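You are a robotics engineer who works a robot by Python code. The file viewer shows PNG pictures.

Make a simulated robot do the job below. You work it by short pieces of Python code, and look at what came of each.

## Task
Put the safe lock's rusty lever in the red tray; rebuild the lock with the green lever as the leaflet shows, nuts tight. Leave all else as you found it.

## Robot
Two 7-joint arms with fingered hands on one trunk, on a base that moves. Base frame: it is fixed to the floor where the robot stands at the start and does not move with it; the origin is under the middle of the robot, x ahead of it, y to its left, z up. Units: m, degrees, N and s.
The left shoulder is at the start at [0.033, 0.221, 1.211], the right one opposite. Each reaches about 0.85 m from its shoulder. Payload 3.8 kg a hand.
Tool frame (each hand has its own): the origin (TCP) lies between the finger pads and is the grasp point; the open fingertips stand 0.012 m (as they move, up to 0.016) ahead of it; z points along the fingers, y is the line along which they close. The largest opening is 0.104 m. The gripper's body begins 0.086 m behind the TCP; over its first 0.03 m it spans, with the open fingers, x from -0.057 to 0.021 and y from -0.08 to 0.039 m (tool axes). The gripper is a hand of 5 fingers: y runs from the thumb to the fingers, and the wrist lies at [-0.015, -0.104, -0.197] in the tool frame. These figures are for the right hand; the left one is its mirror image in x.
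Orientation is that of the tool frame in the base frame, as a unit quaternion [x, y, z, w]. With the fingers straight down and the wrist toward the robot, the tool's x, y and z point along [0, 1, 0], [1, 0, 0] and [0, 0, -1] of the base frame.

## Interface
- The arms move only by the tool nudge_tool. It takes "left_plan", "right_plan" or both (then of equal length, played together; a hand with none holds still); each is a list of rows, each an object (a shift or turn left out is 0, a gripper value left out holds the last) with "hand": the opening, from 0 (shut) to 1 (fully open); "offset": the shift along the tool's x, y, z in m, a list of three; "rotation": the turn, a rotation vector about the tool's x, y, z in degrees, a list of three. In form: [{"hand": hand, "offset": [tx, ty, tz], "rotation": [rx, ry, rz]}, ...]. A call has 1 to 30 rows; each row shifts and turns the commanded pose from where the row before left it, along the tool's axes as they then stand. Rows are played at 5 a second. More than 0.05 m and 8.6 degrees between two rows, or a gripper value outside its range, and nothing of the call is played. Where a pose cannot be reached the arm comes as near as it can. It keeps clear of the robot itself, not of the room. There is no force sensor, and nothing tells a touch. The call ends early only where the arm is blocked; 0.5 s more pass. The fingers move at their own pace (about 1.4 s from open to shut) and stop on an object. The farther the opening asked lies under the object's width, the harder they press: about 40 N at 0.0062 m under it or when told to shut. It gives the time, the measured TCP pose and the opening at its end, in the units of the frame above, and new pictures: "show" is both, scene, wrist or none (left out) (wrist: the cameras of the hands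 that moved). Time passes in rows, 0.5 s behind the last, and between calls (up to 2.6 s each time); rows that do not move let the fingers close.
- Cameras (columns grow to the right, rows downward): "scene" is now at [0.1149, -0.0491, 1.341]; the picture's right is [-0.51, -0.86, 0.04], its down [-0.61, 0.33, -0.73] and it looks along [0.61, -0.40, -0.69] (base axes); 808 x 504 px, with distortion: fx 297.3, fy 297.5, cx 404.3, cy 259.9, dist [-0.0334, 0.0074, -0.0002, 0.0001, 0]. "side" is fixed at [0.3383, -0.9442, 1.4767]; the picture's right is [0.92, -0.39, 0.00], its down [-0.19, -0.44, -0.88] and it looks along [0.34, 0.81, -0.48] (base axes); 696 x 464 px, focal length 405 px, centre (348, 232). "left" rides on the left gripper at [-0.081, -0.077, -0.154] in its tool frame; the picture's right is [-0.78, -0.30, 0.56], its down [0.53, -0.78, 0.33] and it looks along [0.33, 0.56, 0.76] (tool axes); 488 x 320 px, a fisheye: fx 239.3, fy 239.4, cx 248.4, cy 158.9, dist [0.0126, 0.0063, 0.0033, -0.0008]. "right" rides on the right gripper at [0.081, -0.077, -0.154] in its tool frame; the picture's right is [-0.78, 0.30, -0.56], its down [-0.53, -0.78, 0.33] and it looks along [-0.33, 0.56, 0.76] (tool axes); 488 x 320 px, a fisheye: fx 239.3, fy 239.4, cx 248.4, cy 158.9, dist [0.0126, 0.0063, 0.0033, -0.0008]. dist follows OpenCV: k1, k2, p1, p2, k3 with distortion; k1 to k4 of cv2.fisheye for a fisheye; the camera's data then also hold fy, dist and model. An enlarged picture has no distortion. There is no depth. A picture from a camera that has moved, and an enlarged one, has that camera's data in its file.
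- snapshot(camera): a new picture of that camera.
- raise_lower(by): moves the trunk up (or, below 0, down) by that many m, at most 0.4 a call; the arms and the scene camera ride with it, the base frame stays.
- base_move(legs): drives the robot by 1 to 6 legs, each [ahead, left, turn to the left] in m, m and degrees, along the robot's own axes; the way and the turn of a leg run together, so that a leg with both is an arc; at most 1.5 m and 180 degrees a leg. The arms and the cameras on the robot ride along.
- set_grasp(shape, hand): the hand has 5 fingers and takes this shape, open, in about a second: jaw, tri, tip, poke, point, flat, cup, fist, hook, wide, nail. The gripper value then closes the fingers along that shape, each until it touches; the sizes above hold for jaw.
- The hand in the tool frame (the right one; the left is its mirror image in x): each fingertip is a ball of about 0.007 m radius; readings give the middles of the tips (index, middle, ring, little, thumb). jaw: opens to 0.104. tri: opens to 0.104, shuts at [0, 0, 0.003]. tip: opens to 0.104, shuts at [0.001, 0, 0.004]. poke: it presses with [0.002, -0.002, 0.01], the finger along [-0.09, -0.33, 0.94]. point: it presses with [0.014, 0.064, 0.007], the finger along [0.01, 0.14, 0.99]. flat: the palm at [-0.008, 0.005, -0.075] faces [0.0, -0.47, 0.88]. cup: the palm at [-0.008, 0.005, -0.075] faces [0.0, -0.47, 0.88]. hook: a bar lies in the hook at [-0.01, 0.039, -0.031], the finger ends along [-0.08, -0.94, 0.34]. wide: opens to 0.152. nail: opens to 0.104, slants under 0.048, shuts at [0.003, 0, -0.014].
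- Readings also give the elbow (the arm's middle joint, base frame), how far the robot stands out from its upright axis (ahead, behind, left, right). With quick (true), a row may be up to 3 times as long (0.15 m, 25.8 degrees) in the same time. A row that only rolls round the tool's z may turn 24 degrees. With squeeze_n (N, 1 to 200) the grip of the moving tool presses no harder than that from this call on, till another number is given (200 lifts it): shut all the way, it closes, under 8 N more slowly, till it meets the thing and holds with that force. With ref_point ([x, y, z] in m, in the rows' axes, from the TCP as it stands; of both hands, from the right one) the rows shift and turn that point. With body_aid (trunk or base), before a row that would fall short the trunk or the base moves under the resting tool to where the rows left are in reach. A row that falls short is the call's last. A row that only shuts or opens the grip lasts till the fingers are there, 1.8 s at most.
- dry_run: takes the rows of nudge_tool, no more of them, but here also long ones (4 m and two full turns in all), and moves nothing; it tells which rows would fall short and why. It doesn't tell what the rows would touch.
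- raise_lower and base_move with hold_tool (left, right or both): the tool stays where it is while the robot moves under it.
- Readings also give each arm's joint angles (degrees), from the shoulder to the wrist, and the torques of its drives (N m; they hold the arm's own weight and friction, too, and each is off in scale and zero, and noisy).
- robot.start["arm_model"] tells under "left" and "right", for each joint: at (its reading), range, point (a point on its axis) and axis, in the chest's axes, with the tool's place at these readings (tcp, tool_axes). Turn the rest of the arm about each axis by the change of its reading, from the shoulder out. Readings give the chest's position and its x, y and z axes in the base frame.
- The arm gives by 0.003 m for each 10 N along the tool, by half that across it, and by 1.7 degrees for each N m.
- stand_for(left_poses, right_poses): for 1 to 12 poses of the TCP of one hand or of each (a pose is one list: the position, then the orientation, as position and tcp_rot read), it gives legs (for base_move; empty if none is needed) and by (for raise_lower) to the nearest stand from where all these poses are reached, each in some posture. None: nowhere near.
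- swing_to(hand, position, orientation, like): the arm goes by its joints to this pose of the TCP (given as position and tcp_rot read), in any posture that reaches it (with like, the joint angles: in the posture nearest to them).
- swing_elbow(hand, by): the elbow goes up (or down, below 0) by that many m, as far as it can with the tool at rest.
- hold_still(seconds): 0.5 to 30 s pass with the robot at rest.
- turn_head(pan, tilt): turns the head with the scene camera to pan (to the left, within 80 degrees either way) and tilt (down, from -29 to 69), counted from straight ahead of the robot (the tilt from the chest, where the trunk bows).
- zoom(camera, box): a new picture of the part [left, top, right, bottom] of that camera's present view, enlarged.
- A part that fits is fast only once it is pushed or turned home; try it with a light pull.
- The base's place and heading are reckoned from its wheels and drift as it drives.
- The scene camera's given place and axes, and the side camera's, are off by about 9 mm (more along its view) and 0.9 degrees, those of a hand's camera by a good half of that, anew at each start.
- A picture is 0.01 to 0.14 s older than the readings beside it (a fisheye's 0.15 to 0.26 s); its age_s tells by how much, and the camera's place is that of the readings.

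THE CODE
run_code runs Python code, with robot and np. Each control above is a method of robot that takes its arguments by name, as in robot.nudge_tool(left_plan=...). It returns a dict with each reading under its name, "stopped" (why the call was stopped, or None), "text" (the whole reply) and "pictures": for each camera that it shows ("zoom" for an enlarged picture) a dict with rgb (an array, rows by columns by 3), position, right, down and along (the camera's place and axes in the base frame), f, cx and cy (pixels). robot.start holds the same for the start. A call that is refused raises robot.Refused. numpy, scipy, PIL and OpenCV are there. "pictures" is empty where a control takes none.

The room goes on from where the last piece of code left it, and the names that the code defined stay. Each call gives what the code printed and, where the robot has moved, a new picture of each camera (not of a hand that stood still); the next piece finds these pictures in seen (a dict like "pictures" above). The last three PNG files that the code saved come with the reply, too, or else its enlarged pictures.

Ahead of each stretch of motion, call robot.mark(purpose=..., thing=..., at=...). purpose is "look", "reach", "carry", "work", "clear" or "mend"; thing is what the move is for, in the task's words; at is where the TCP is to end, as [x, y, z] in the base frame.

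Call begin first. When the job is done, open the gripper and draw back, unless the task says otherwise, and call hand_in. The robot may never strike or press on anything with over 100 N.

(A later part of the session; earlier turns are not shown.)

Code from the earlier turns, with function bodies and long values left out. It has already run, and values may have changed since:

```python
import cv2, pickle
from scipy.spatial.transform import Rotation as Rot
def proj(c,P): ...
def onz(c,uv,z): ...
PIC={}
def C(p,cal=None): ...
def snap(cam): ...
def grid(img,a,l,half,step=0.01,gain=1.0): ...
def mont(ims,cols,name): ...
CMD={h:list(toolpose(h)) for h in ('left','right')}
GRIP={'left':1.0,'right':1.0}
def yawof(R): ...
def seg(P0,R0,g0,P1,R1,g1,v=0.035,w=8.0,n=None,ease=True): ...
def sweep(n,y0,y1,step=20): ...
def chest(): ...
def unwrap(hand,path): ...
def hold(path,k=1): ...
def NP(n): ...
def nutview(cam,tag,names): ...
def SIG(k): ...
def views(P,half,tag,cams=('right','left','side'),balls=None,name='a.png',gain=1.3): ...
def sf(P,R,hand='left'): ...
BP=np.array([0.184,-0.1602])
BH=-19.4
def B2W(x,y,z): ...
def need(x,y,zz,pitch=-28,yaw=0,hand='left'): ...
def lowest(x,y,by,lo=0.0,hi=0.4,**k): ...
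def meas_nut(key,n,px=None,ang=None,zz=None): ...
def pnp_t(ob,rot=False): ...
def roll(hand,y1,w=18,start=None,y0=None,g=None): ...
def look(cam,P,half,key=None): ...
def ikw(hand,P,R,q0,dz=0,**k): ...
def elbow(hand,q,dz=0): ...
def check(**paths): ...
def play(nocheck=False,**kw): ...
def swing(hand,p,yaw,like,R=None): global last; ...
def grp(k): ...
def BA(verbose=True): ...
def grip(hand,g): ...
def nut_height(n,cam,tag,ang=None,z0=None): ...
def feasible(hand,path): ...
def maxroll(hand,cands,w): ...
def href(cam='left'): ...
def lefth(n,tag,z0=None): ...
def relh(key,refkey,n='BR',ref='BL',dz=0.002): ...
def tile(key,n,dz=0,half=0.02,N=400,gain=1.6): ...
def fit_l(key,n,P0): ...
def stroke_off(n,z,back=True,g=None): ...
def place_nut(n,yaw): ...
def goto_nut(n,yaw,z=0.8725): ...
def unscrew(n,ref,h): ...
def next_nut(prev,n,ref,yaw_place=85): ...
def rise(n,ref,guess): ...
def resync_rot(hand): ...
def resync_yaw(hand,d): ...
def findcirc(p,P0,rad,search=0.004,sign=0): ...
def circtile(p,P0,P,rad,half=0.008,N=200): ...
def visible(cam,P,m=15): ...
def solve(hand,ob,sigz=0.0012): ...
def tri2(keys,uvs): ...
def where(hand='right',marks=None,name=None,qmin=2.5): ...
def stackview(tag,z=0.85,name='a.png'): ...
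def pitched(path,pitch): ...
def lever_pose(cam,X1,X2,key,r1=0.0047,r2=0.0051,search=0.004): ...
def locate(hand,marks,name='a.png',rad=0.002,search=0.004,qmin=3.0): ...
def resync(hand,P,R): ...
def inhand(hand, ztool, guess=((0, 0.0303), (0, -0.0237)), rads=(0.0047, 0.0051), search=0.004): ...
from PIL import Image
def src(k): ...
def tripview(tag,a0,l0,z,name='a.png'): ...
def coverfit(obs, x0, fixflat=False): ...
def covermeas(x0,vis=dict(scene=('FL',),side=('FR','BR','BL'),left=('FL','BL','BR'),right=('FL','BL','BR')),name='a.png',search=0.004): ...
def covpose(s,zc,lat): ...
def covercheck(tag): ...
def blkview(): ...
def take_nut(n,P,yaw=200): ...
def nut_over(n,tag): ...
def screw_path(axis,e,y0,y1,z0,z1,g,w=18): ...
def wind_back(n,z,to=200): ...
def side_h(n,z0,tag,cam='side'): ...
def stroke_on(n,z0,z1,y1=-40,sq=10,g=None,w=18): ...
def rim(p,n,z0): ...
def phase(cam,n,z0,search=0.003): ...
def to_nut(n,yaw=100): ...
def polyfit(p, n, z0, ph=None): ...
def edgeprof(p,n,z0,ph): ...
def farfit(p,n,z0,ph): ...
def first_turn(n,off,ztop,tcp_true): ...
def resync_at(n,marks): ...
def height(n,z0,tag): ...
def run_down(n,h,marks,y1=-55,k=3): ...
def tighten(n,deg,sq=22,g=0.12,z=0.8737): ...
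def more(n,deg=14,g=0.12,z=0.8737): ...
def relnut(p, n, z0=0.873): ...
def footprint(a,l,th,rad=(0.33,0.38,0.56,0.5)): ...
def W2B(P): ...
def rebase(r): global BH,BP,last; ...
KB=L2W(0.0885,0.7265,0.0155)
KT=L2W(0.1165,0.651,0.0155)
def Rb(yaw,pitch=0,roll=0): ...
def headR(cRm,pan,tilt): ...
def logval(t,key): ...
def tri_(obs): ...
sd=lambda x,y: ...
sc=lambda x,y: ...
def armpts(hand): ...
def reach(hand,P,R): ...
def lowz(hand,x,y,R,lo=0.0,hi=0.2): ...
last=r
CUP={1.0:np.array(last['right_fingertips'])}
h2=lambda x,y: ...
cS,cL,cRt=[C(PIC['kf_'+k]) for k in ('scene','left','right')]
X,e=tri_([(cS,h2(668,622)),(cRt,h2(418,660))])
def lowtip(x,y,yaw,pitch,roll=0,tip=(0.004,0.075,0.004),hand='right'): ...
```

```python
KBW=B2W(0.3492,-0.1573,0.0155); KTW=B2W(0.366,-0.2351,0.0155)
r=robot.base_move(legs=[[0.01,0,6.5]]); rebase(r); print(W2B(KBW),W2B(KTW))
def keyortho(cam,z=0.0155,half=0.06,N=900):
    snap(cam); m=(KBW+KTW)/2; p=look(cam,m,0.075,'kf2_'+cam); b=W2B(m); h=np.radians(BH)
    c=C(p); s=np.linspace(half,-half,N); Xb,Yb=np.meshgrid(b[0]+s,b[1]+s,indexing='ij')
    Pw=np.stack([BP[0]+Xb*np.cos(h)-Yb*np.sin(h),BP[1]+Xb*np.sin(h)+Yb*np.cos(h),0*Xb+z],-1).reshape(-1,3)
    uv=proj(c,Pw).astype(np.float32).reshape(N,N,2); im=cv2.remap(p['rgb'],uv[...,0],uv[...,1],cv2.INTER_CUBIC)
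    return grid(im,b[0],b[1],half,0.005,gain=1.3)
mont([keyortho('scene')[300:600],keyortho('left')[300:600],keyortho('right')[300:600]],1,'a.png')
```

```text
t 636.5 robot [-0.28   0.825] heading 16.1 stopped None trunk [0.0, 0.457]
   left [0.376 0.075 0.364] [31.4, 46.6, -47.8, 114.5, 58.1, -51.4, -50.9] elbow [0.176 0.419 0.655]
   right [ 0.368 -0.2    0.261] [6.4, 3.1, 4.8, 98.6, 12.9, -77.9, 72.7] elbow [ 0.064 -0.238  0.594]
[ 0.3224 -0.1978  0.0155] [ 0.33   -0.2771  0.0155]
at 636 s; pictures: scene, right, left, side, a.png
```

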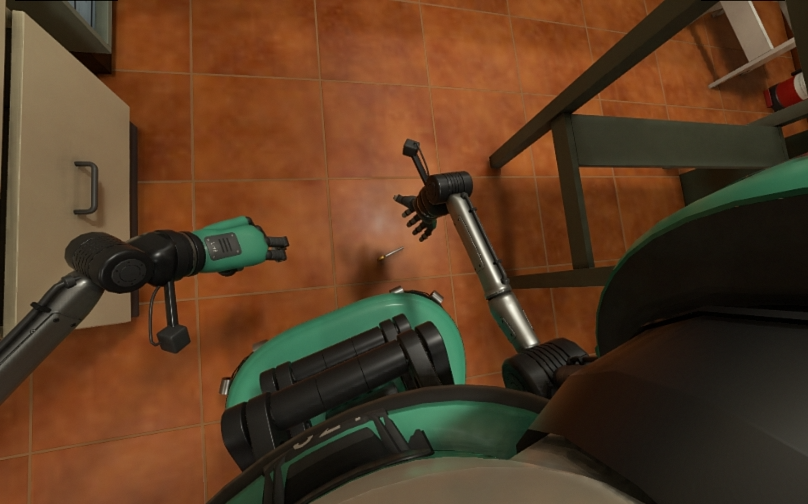

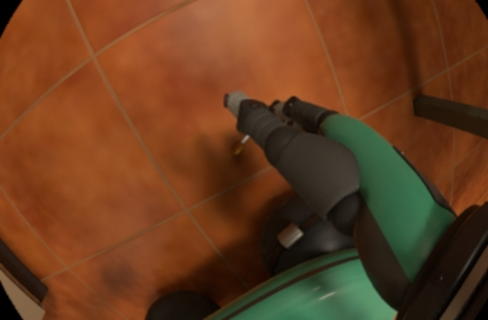

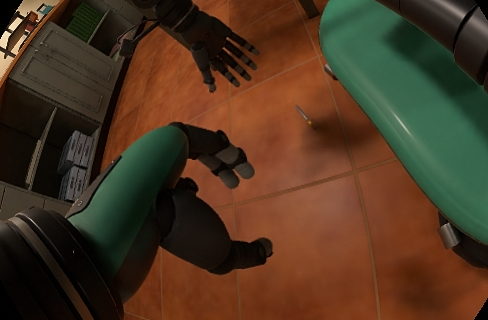

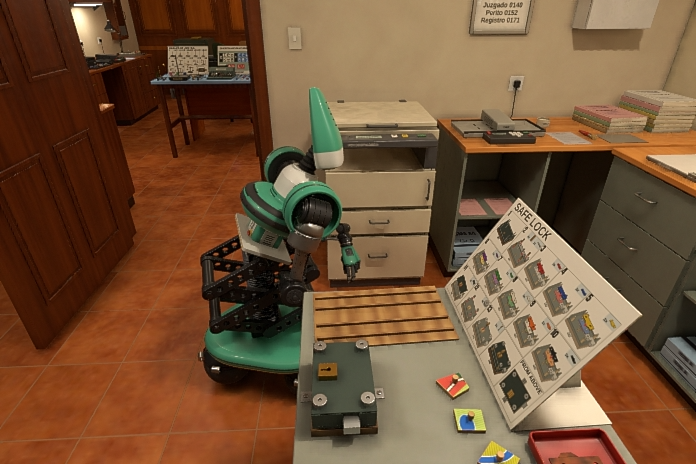

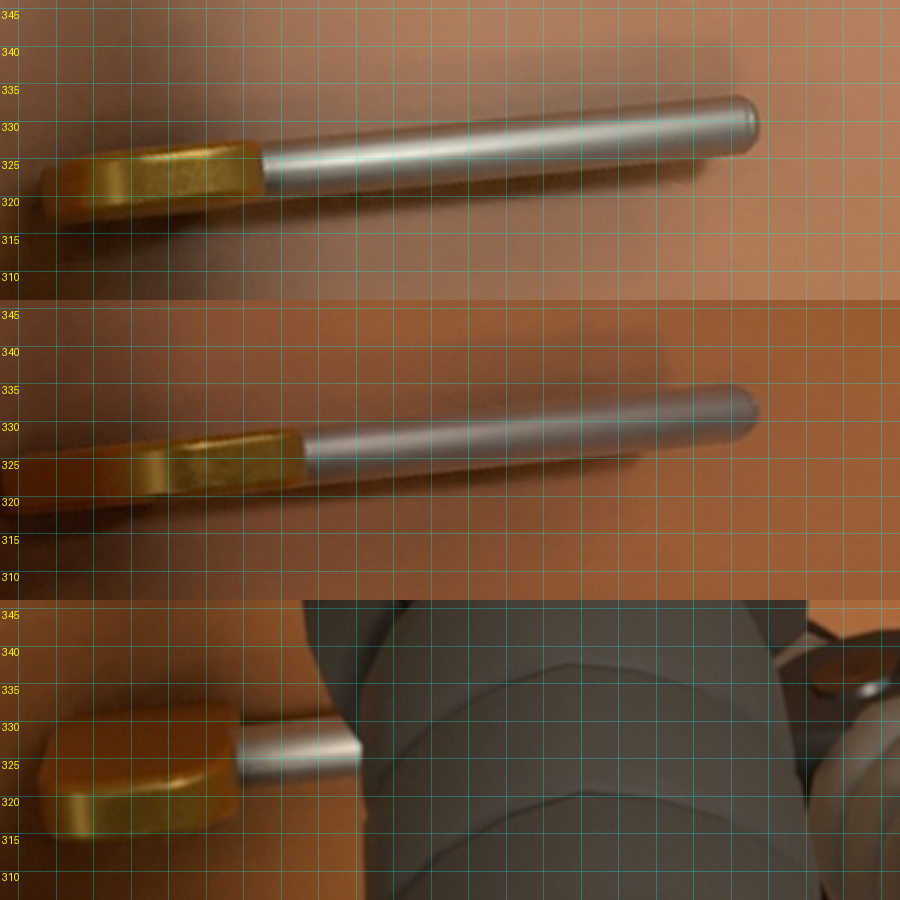

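```python
KC=np.array([0.323,-0.1975]); KY=-85.0; PIT=-42
Rk=Rb(KY,PIT); ref=np.array([0.004,0.076,0.004])
robot.mark(purpose="reach",thing="the fallen key, its bow between two fingers",at=[float(v) for v in B2W(*KC,0.01)-Rk@ref])
u=np.array([np.cos(np.radians(KY)),np.sin(np.radians(KY))])
Pt=B2W(*(KC+0.006*u),0.048)-Rk@ref
p=seg(*CMD['right'],GRIP['right'],Pt,Rk,0.0,v=0.022)
r=play(right=hold(p,2),squeeze_n=200)
def tipsB(r=None):
    r=r or last; P=np.array(r['right_position']); R=Rot.from_quat(r['right_tcp_rot']).as_matrix(); return np.array([W2B(P+R@np.array(t)) for t in r['right_fingertips']])
print(np.round(np.array(r['right_fingertips'])*1000,1).tolist()); print(np.round(tipsB()*1000,1).tolist())
def keyviews(tag,z=0.025,half=0.04,name='a.png'):
    X=B2W(*KC,z); ims=[]
    for cam in ('left','scene','right'):
        snap(cam); p=look(cam,X,half*1.5,f'{tag}_{cam}'); c=C(p); d=X-c['position']; d/=np.linalg.norm(d)
        ex=np.cross(d,[0,0,1.]) if cam!='scene' else B2W(*(-np.array([-u[1],u[0]])*-1),0)-B2W(0,0,0); ex=ex-d*(ex@d); ex/=np.linalg.norm(ex); ey=np.cross(ex,d)
        if cam=='scene' and (ey@(B2W(*u,0)-B2W(0,0,0)))<0: ex,ey=-ex,-ey
        N=660; s=np.linspace(-half,half,N); Pw=X+s[None,:,None]*ex-s[:,None,None]*ey
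        uv=proj(c,Pw.reshape(-1,3)).astype(np.float32).reshape(N,N,2); im=cv2.remap(p['rgb'],uv[...,0],uv[...,1],cv2.INTER_CUBIC)
        im=np.clip(255*(im/255.)**0.65,0,255).astype(np.uint8).copy()
        for k in range(-8,9): x_=int((k*0.005+half)/(2*half)*N); im[:8,max(0,x_-1):x_+1]=255; im[max(0,x_-1):x_+1,:8]=255
        ims.append(im)
    mont(ims,3,name)
keyviews('ka1',0.035)
```

```text
right t 639.3 at [ 63.7 767.6 102.2] yaw -68.6 err mm [-0.7 -1.   0.4] deg [0.18 0.23 0.48] w 0.0 q [17.8, 11.9, -23.8, 58.7, 15.5, -41.4, 98.9]
[[8.9, 17.5, -1.7], [-9.8, 16.0, 3.4], [-28.0, 14.3, -1.1], [-46.2, 12.7, -16.2], [45.5, 46.4, -38.3]]
[[324.0, -164.7, 92.1], [304.9, -161.9, 89.4], [287.0, -165.4, 94.0], [269.8, -176.0, 106.3], [364.7, -207.0, 99.5]]
at 643 s; pictures: scene, right, side, a.png
```

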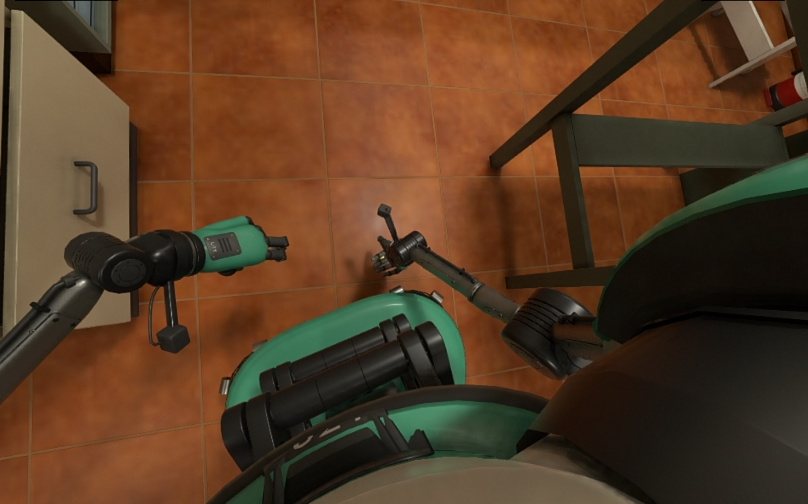

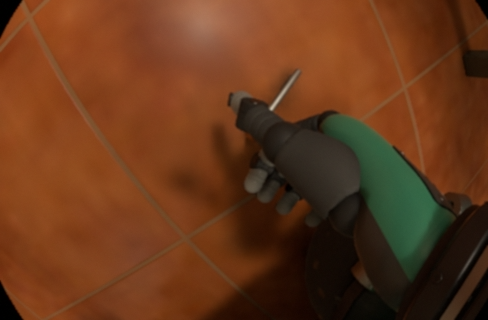

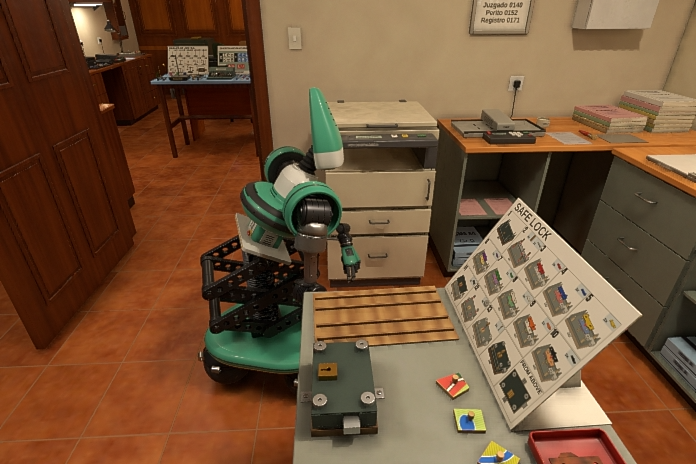

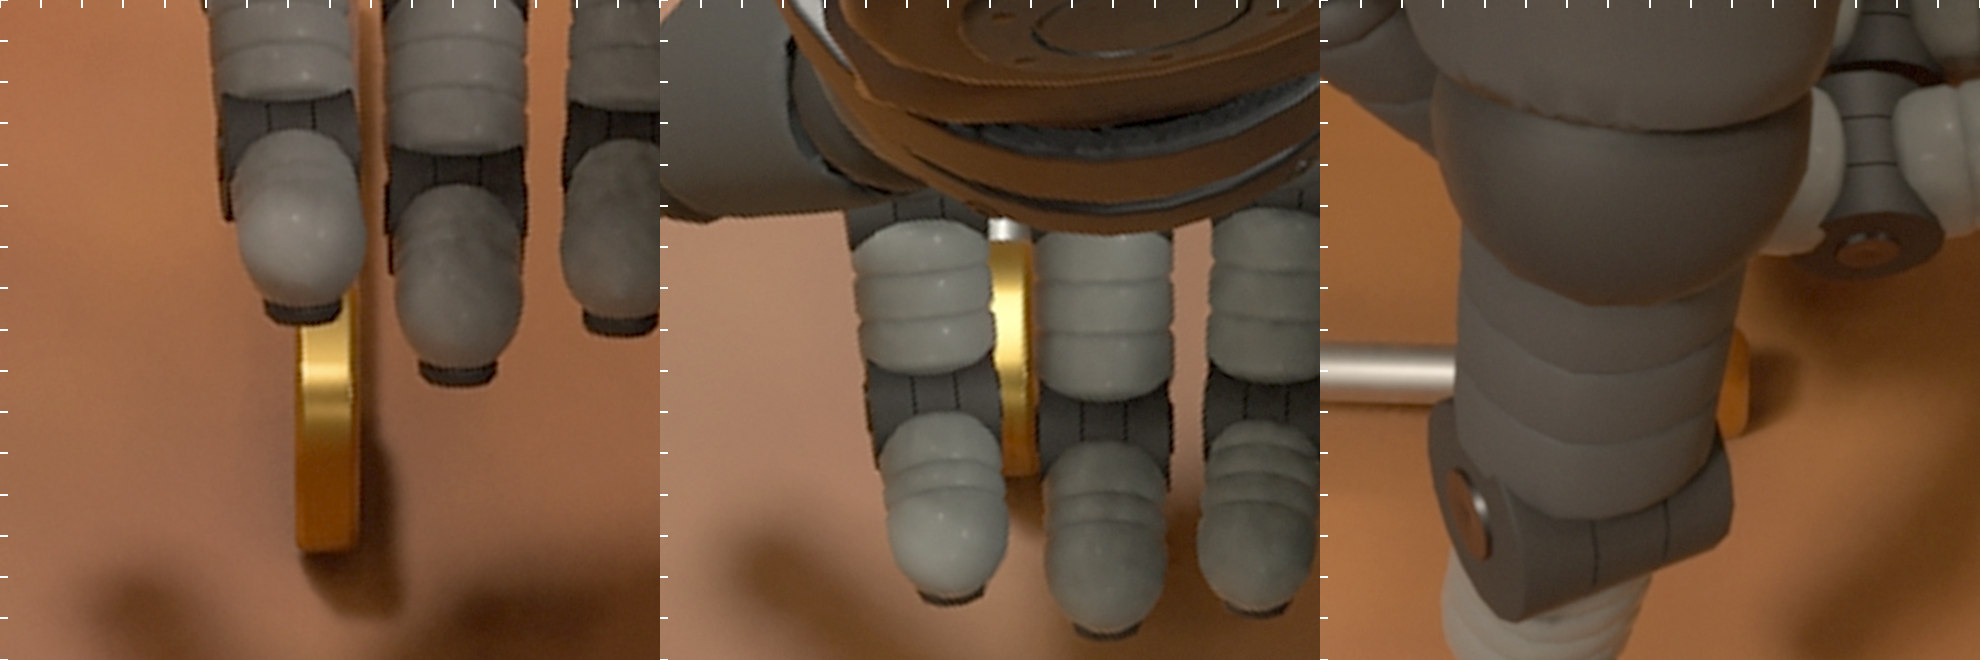

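```python
r=play(right=hold(grip('right',0.1),1),quiet=True,squeeze_n=40); CUP[0.1]=np.array(r['right_fingertips'])
print(np.round(CUP[0.1]*1000,1).tolist(),r['right_gripper_width']); print(np.round(tipsB()*1000,1).tolist())
keyviews('ka2',0.035)
```

```text
[[14.1, 62.6, -1.7], [-10.9, 68.6, 6.3], [-34.6, 63.9, 0.1], [-55.6, 46.0, -17.6], [53.8, 41.9, -34.9]] 0.0061
[[332.1, -197.5, 61.7], [307.1, -199.0, 51.9], [283.6, -201.9, 59.8], [262.7, -202.6, 85.0], [372.5, -200.7, 100.0]]
at 646 s; pictures: scene, right, side, a.png
```

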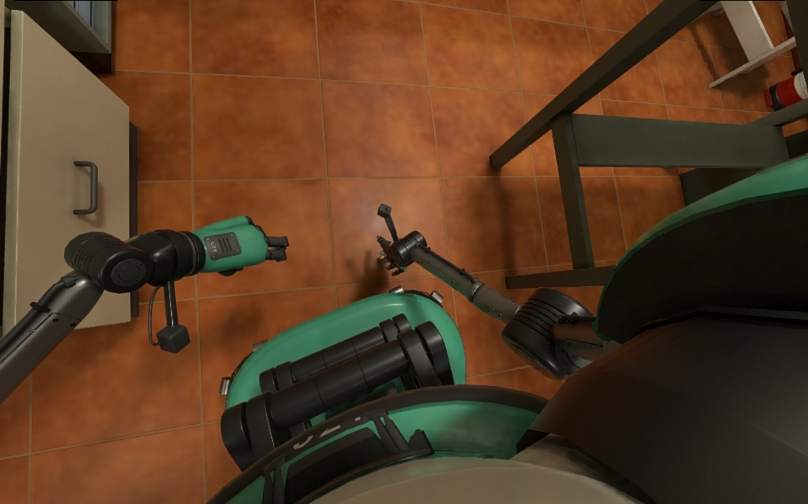

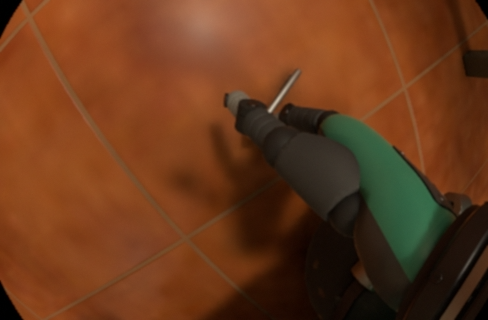

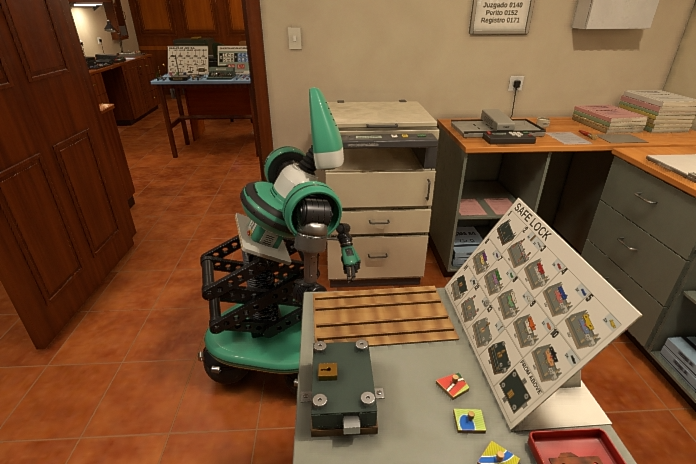

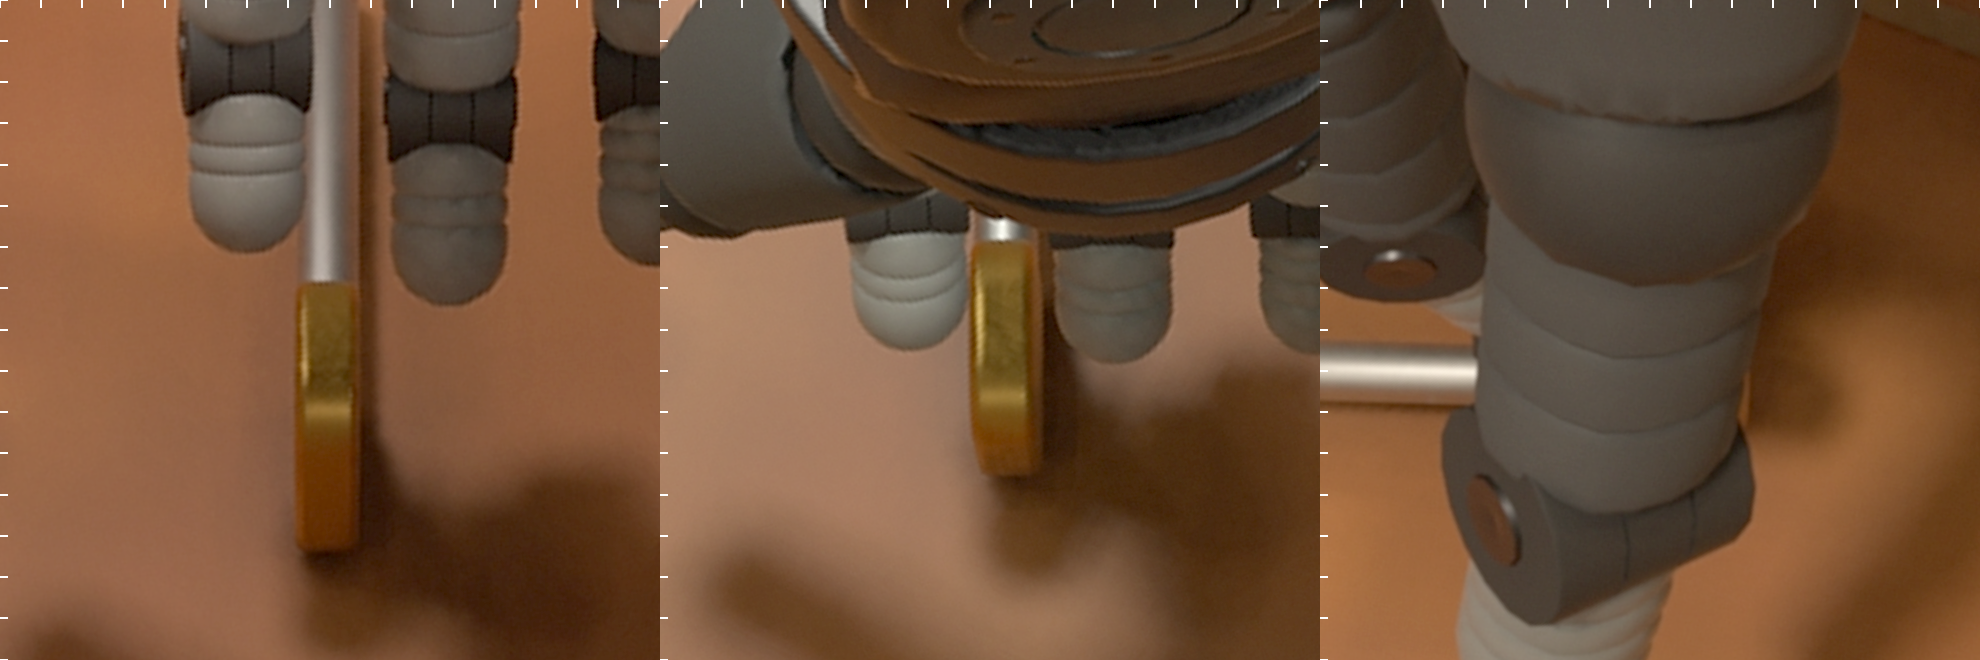

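```python
def dB(dx,dy,dz): return B2W(dx,dy,dz)-B2W(0,0,0)
def nudgeB(hand,d,n=None,v=0.005,k=2,**kw):
    P,R=CMD[hand]; return play(**{hand:hold(seg(P,R,GRIP[hand],P+dB(*d),R,GRIP[hand],v=v,n=n),k)},quiet=True,**kw)
P,R=CMD['right']
p=seg(P,R,0.1,P+dB(0.0027,-0.0013,-0.003),R,0.1,n=1); p+=seg(p[-1][0],R,0.1,p[-1][0]+dB(0,0,-0.012),R,0.1,v=0.005)
r=play(right=hold(p,2),quiet=True); print(np.round(tipsB()*1000,1).tolist(),r['right_joint angles'])
keyviews('ka3',0.025)
```

```text
[[334.0, -196.4, 46.0], [310.1, -198.9, 35.3], [285.4, -200.2, 43.8], [264.4, -200.6, 68.9], [374.1, -199.9, 84.6]] [21.0, 10.0, -23.8, 51.3, 16.0, -37.3, 97.6]
at 648 s; pictures: scene, right, side, a.png
```

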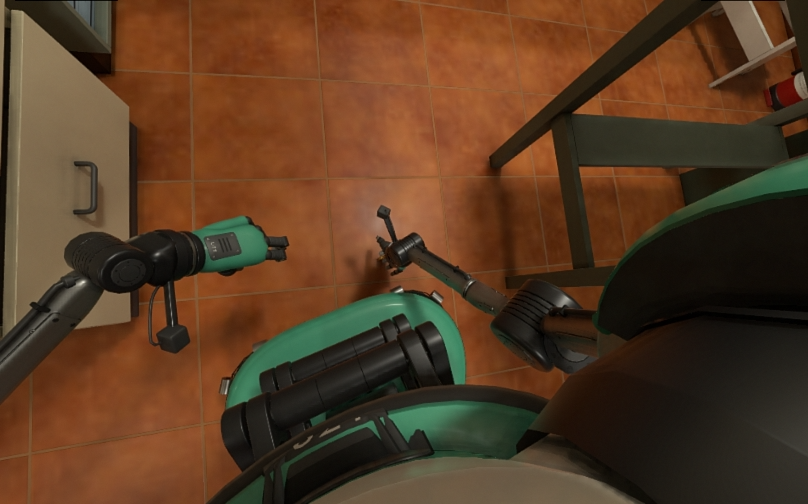

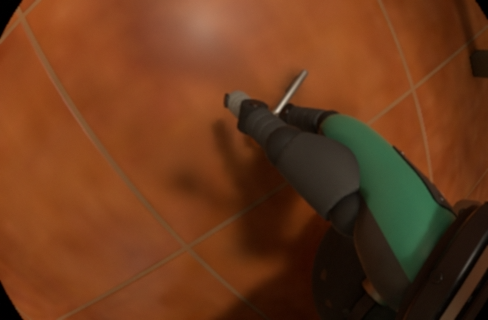

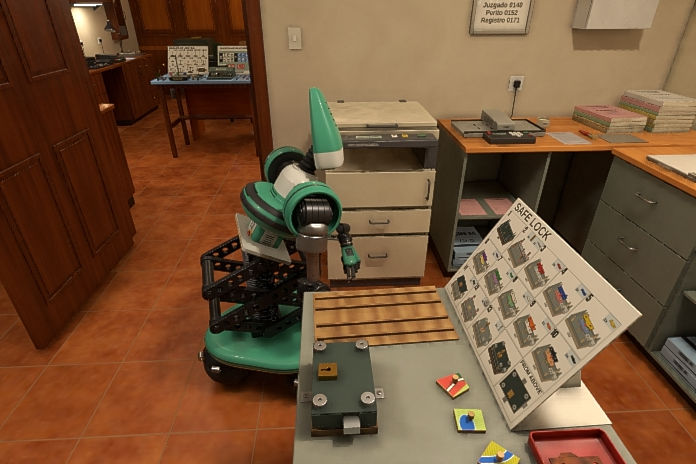

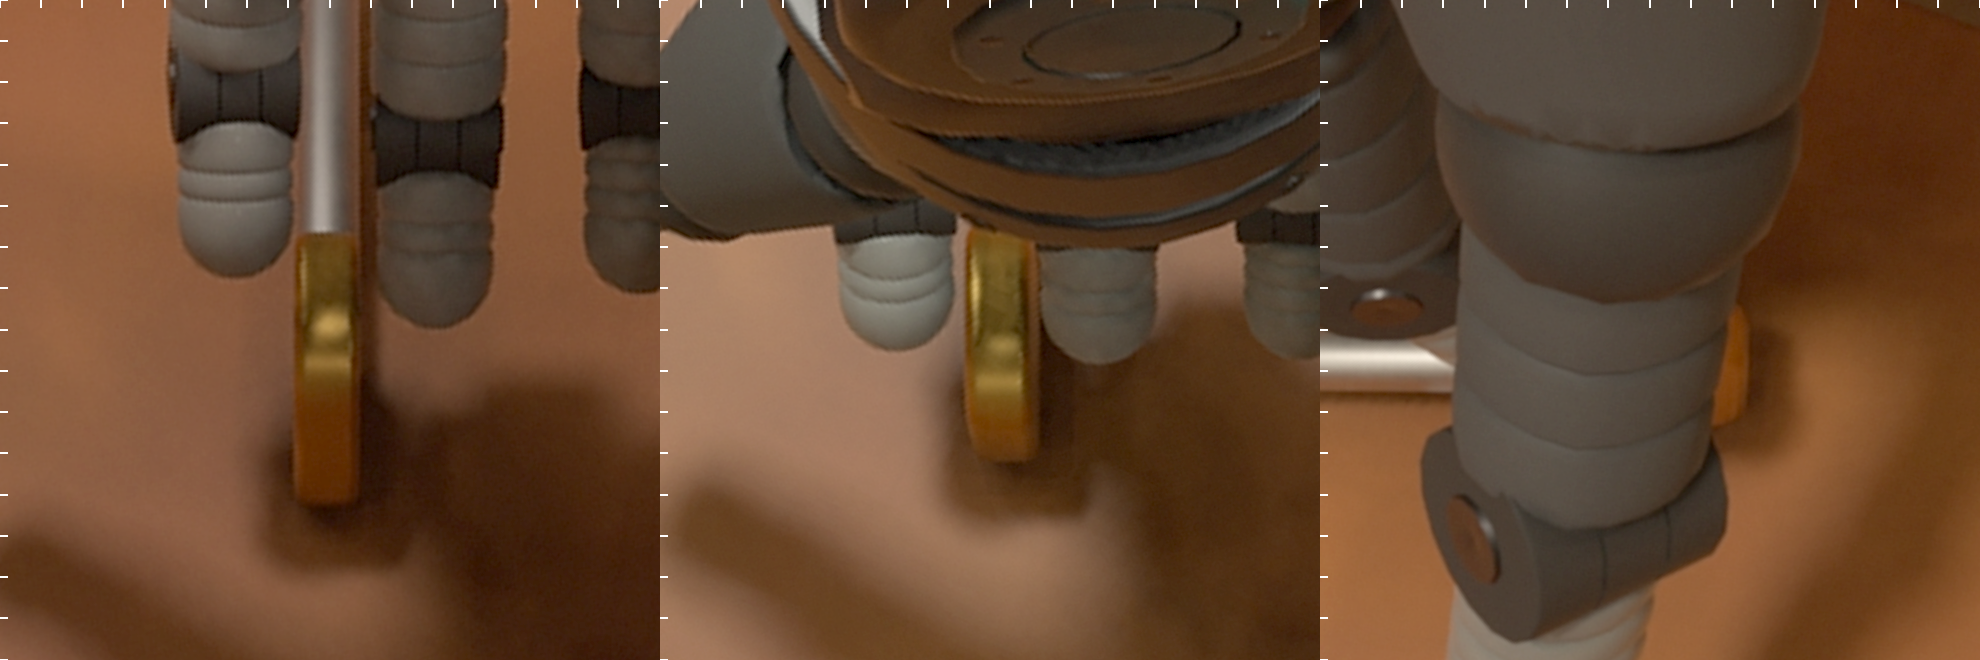

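```python
P,R=CMD['right']
p=seg(P,R,0.1,P+dB(0.0012,-0.0012,-0.0005),R,0.1,n=1); p+=hold(p[-1:],0); p+=seg(p[-1][0],R,0.1,p[-1][0]+dB(0,0,-0.0115),R,0.1,v=0.004)
r=play(right=hold(p,2),quiet=True); print(np.round(tipsB()*1000,1).tolist(),r['right_joint angles'])
keyviews('ka4',0.02)
```

```text
[[336.5, -200.2, 34.7], [312.6, -202.7, 24.0], [287.9, -204.2, 32.5], [266.9, -204.6, 57.6], [376.6, -203.6, 73.2]] [23.9, 8.7, -23.9, 45.0, 17.2, -34.5, 95.8]
at 649 s; pictures: scene, right, side, a.png
```

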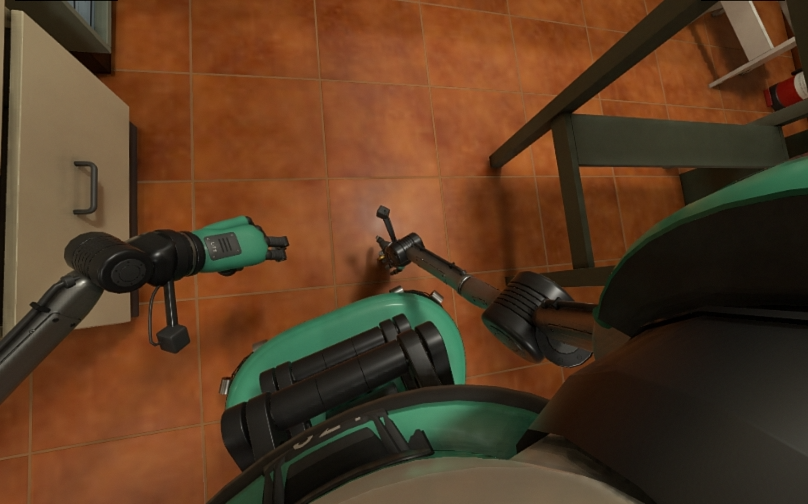

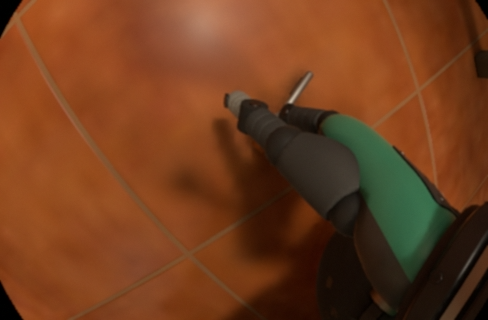

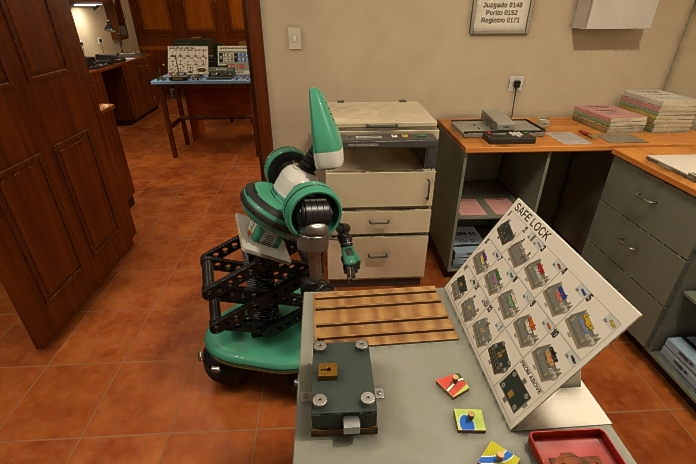

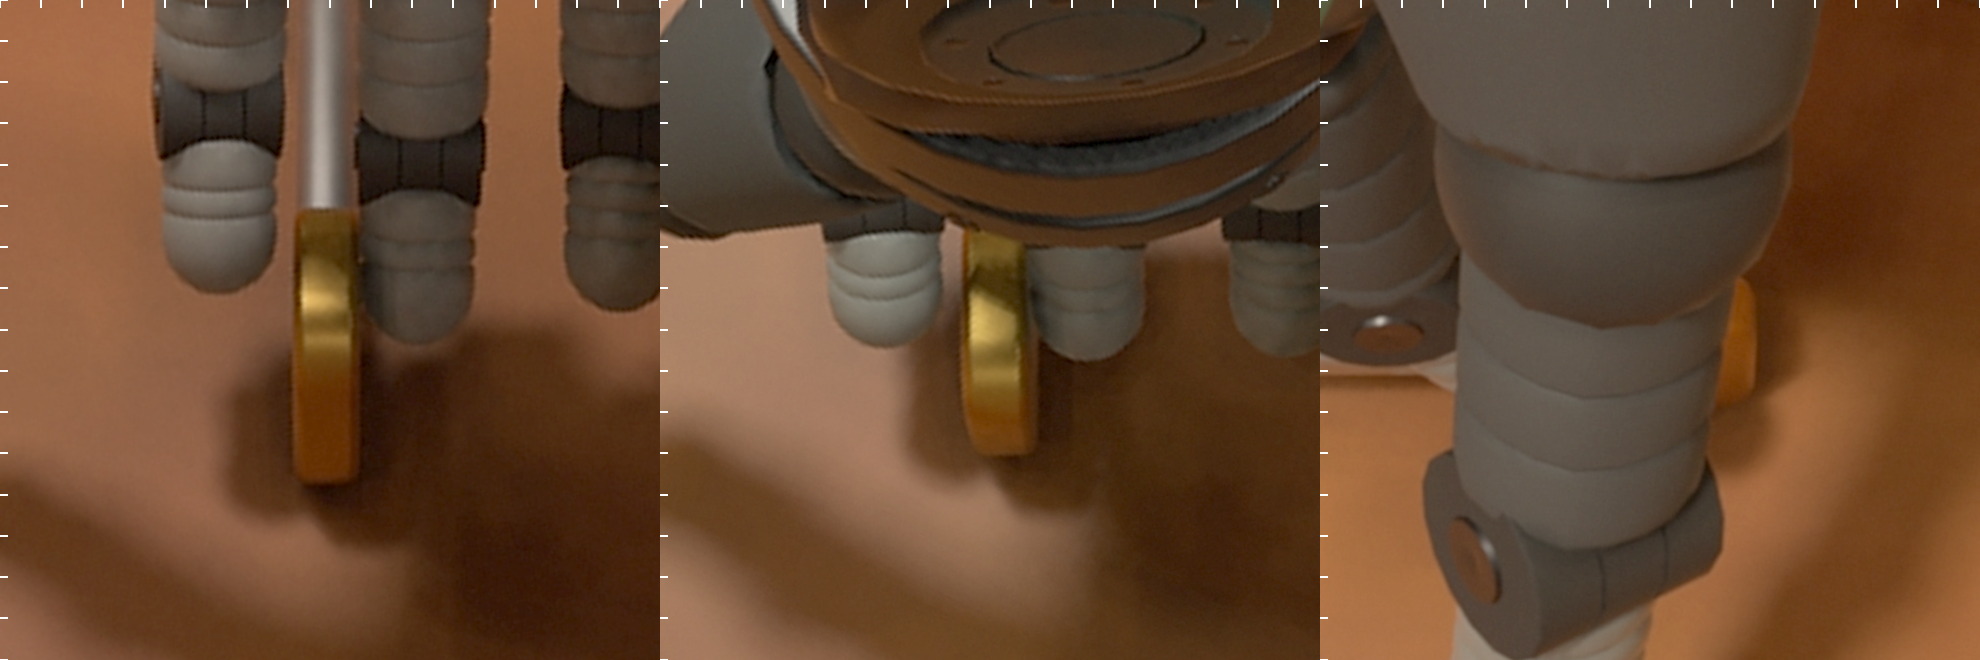

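```python
P,R=CMD['right']
p=seg(P,R,0.1,P+dB(-0.0007,0,-0.001),R,0.1,n=1); p+=seg(p[-1][0],R,0.1,p[-1][0]+dB(-0.0007,0.0003,-0.0118),R,0.1,v=0.004)
r=play(right=hold(p,2),quiet=True); print(np.round(tipsB()*1000,1).tolist(),r['right_joint angles'],np.round(np.array(r['right_fingertips'])*1000,1).tolist())
keyviews('ka5',0.0155)
```

```text
[[333.6, -198.8, 22.1], [309.7, -201.4, 11.4], [285.1, -202.8, 19.9], [264.0, -203.3, 45.0], [373.8, -202.3, 60.6]] [27.6, 6.6, -24.0, 36.1, 19.0, -29.9, 93.1] [[14.1, 62.6, -1.7], [-9.9, 70.1, 5.9], [-34.6, 63.9, 0.1], [-55.6, 46.0, -17.6], [53.8, 41.9, -34.9]]
at 651 s; pictures: scene, right, side, a.png
```

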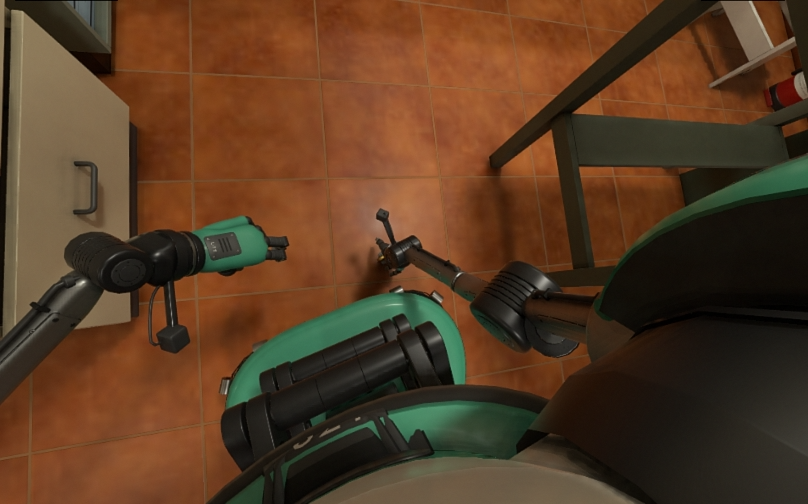

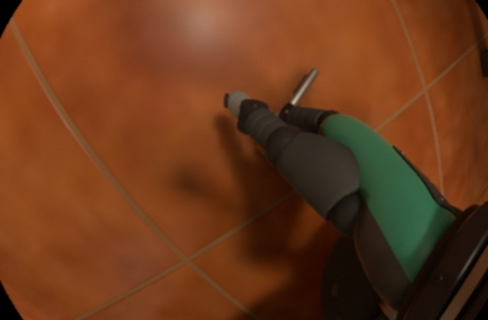

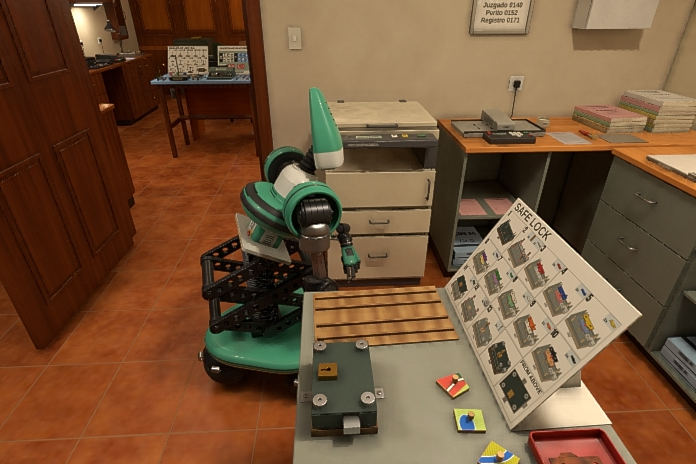

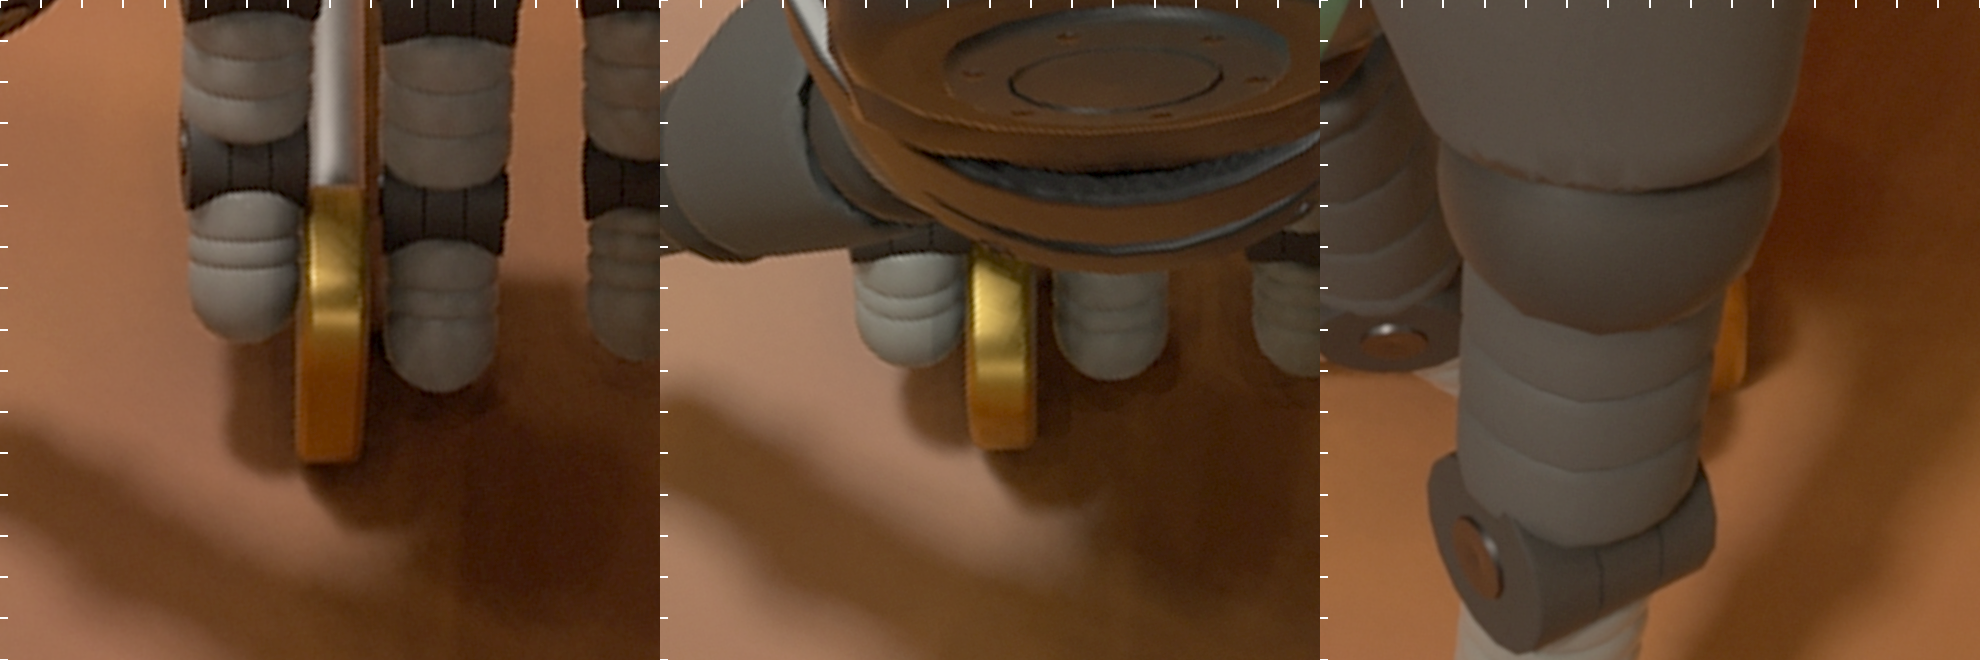

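```python
r=nudgeB('right',(0.0019,0,-0.001),n=2); print(np.round(tipsB()*1000,1).tolist())
keyviews('ka6',0.0155)
```

```text
[[335.5, -198.4, 20.1], [311.6, -201.0, 9.4], [286.9, -202.4, 17.9], [265.9, -202.9, 43.0], [375.6, -201.8, 58.6]]
at 652 s; pictures: scene, side, a.png
```

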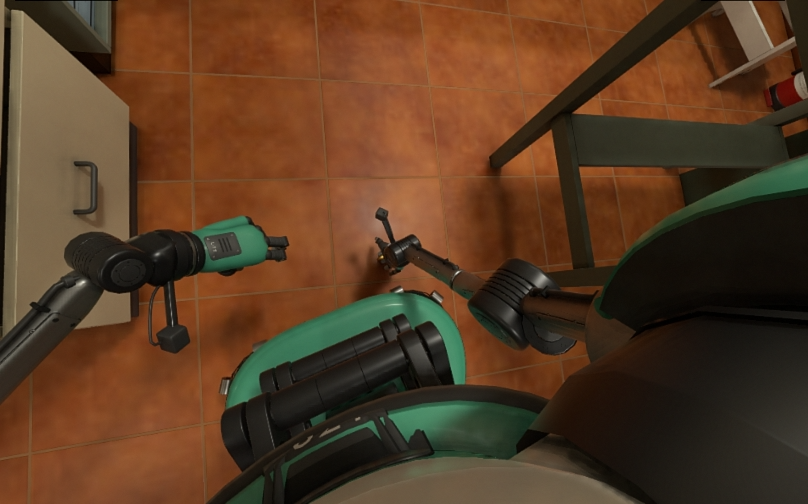

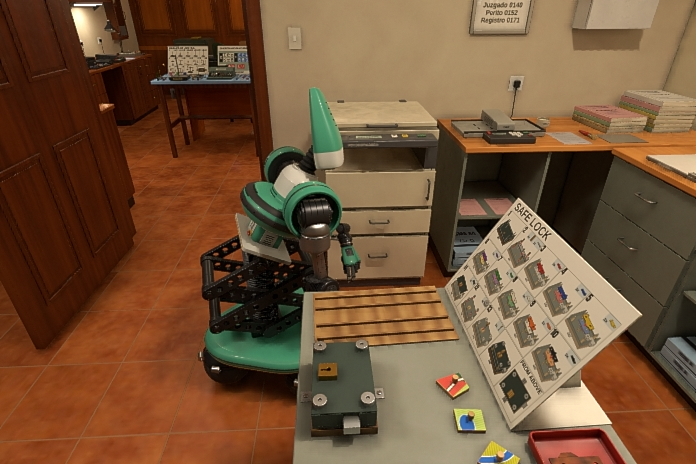

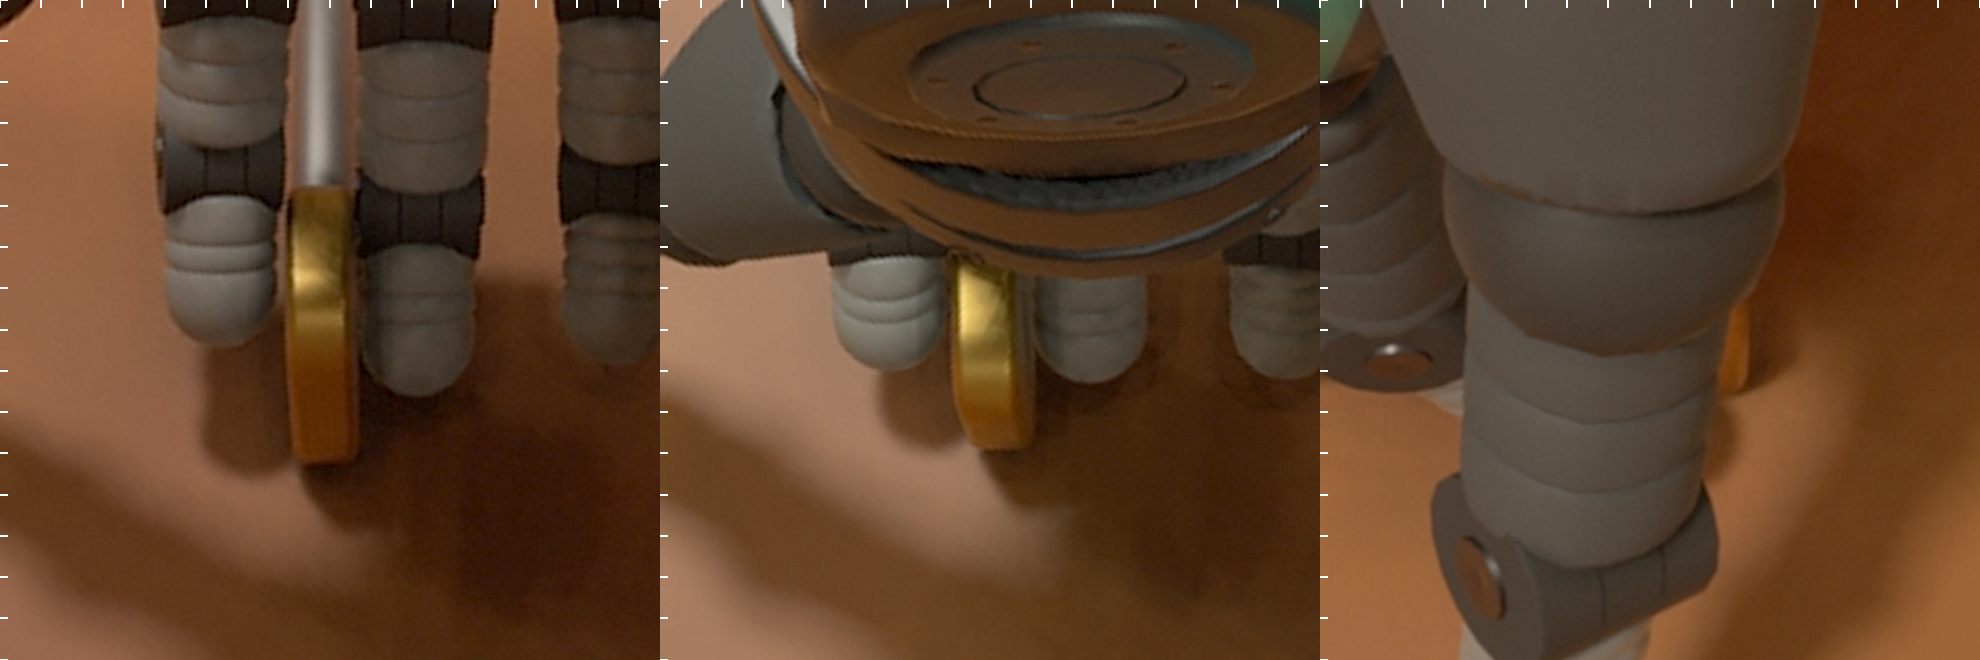

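```python
import inspect
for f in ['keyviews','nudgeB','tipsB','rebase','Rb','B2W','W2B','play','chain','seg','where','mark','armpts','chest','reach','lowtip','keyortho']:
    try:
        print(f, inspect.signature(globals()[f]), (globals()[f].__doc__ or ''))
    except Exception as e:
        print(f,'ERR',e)
print(tipsB())
print(last['text'])
keyviews('k0',0.0155)
```

```text
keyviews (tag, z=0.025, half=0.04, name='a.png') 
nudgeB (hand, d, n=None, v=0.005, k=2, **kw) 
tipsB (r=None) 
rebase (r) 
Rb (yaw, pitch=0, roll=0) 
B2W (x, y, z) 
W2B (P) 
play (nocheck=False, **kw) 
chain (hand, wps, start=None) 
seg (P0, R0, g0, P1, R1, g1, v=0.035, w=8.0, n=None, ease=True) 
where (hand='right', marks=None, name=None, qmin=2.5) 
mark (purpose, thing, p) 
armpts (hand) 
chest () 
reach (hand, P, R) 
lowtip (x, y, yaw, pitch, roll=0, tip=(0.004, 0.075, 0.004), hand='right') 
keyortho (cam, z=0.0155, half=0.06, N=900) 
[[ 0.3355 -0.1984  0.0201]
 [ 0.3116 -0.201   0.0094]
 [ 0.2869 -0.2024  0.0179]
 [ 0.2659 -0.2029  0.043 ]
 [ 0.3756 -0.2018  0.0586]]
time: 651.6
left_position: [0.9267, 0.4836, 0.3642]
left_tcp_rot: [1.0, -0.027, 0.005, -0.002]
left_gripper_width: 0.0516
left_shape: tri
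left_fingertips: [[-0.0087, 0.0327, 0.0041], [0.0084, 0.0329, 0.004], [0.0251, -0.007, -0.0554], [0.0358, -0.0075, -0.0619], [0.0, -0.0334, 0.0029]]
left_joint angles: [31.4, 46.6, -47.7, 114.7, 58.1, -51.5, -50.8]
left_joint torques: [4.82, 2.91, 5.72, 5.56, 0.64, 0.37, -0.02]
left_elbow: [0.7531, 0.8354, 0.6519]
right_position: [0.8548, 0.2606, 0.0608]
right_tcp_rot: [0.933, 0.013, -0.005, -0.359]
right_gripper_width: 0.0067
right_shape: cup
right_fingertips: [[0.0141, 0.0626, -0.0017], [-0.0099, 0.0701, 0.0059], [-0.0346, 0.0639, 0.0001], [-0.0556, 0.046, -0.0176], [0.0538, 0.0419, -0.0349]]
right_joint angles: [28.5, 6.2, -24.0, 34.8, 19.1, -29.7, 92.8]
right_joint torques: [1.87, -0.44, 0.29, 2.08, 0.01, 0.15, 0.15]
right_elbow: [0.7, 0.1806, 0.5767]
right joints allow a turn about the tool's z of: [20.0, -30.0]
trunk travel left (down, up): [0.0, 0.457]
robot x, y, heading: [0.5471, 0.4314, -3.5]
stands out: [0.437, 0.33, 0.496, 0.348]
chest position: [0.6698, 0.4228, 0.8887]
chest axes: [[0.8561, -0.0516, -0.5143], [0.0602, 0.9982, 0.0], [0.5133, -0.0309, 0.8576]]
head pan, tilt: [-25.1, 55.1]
at 652 s; pictures: a.png
```

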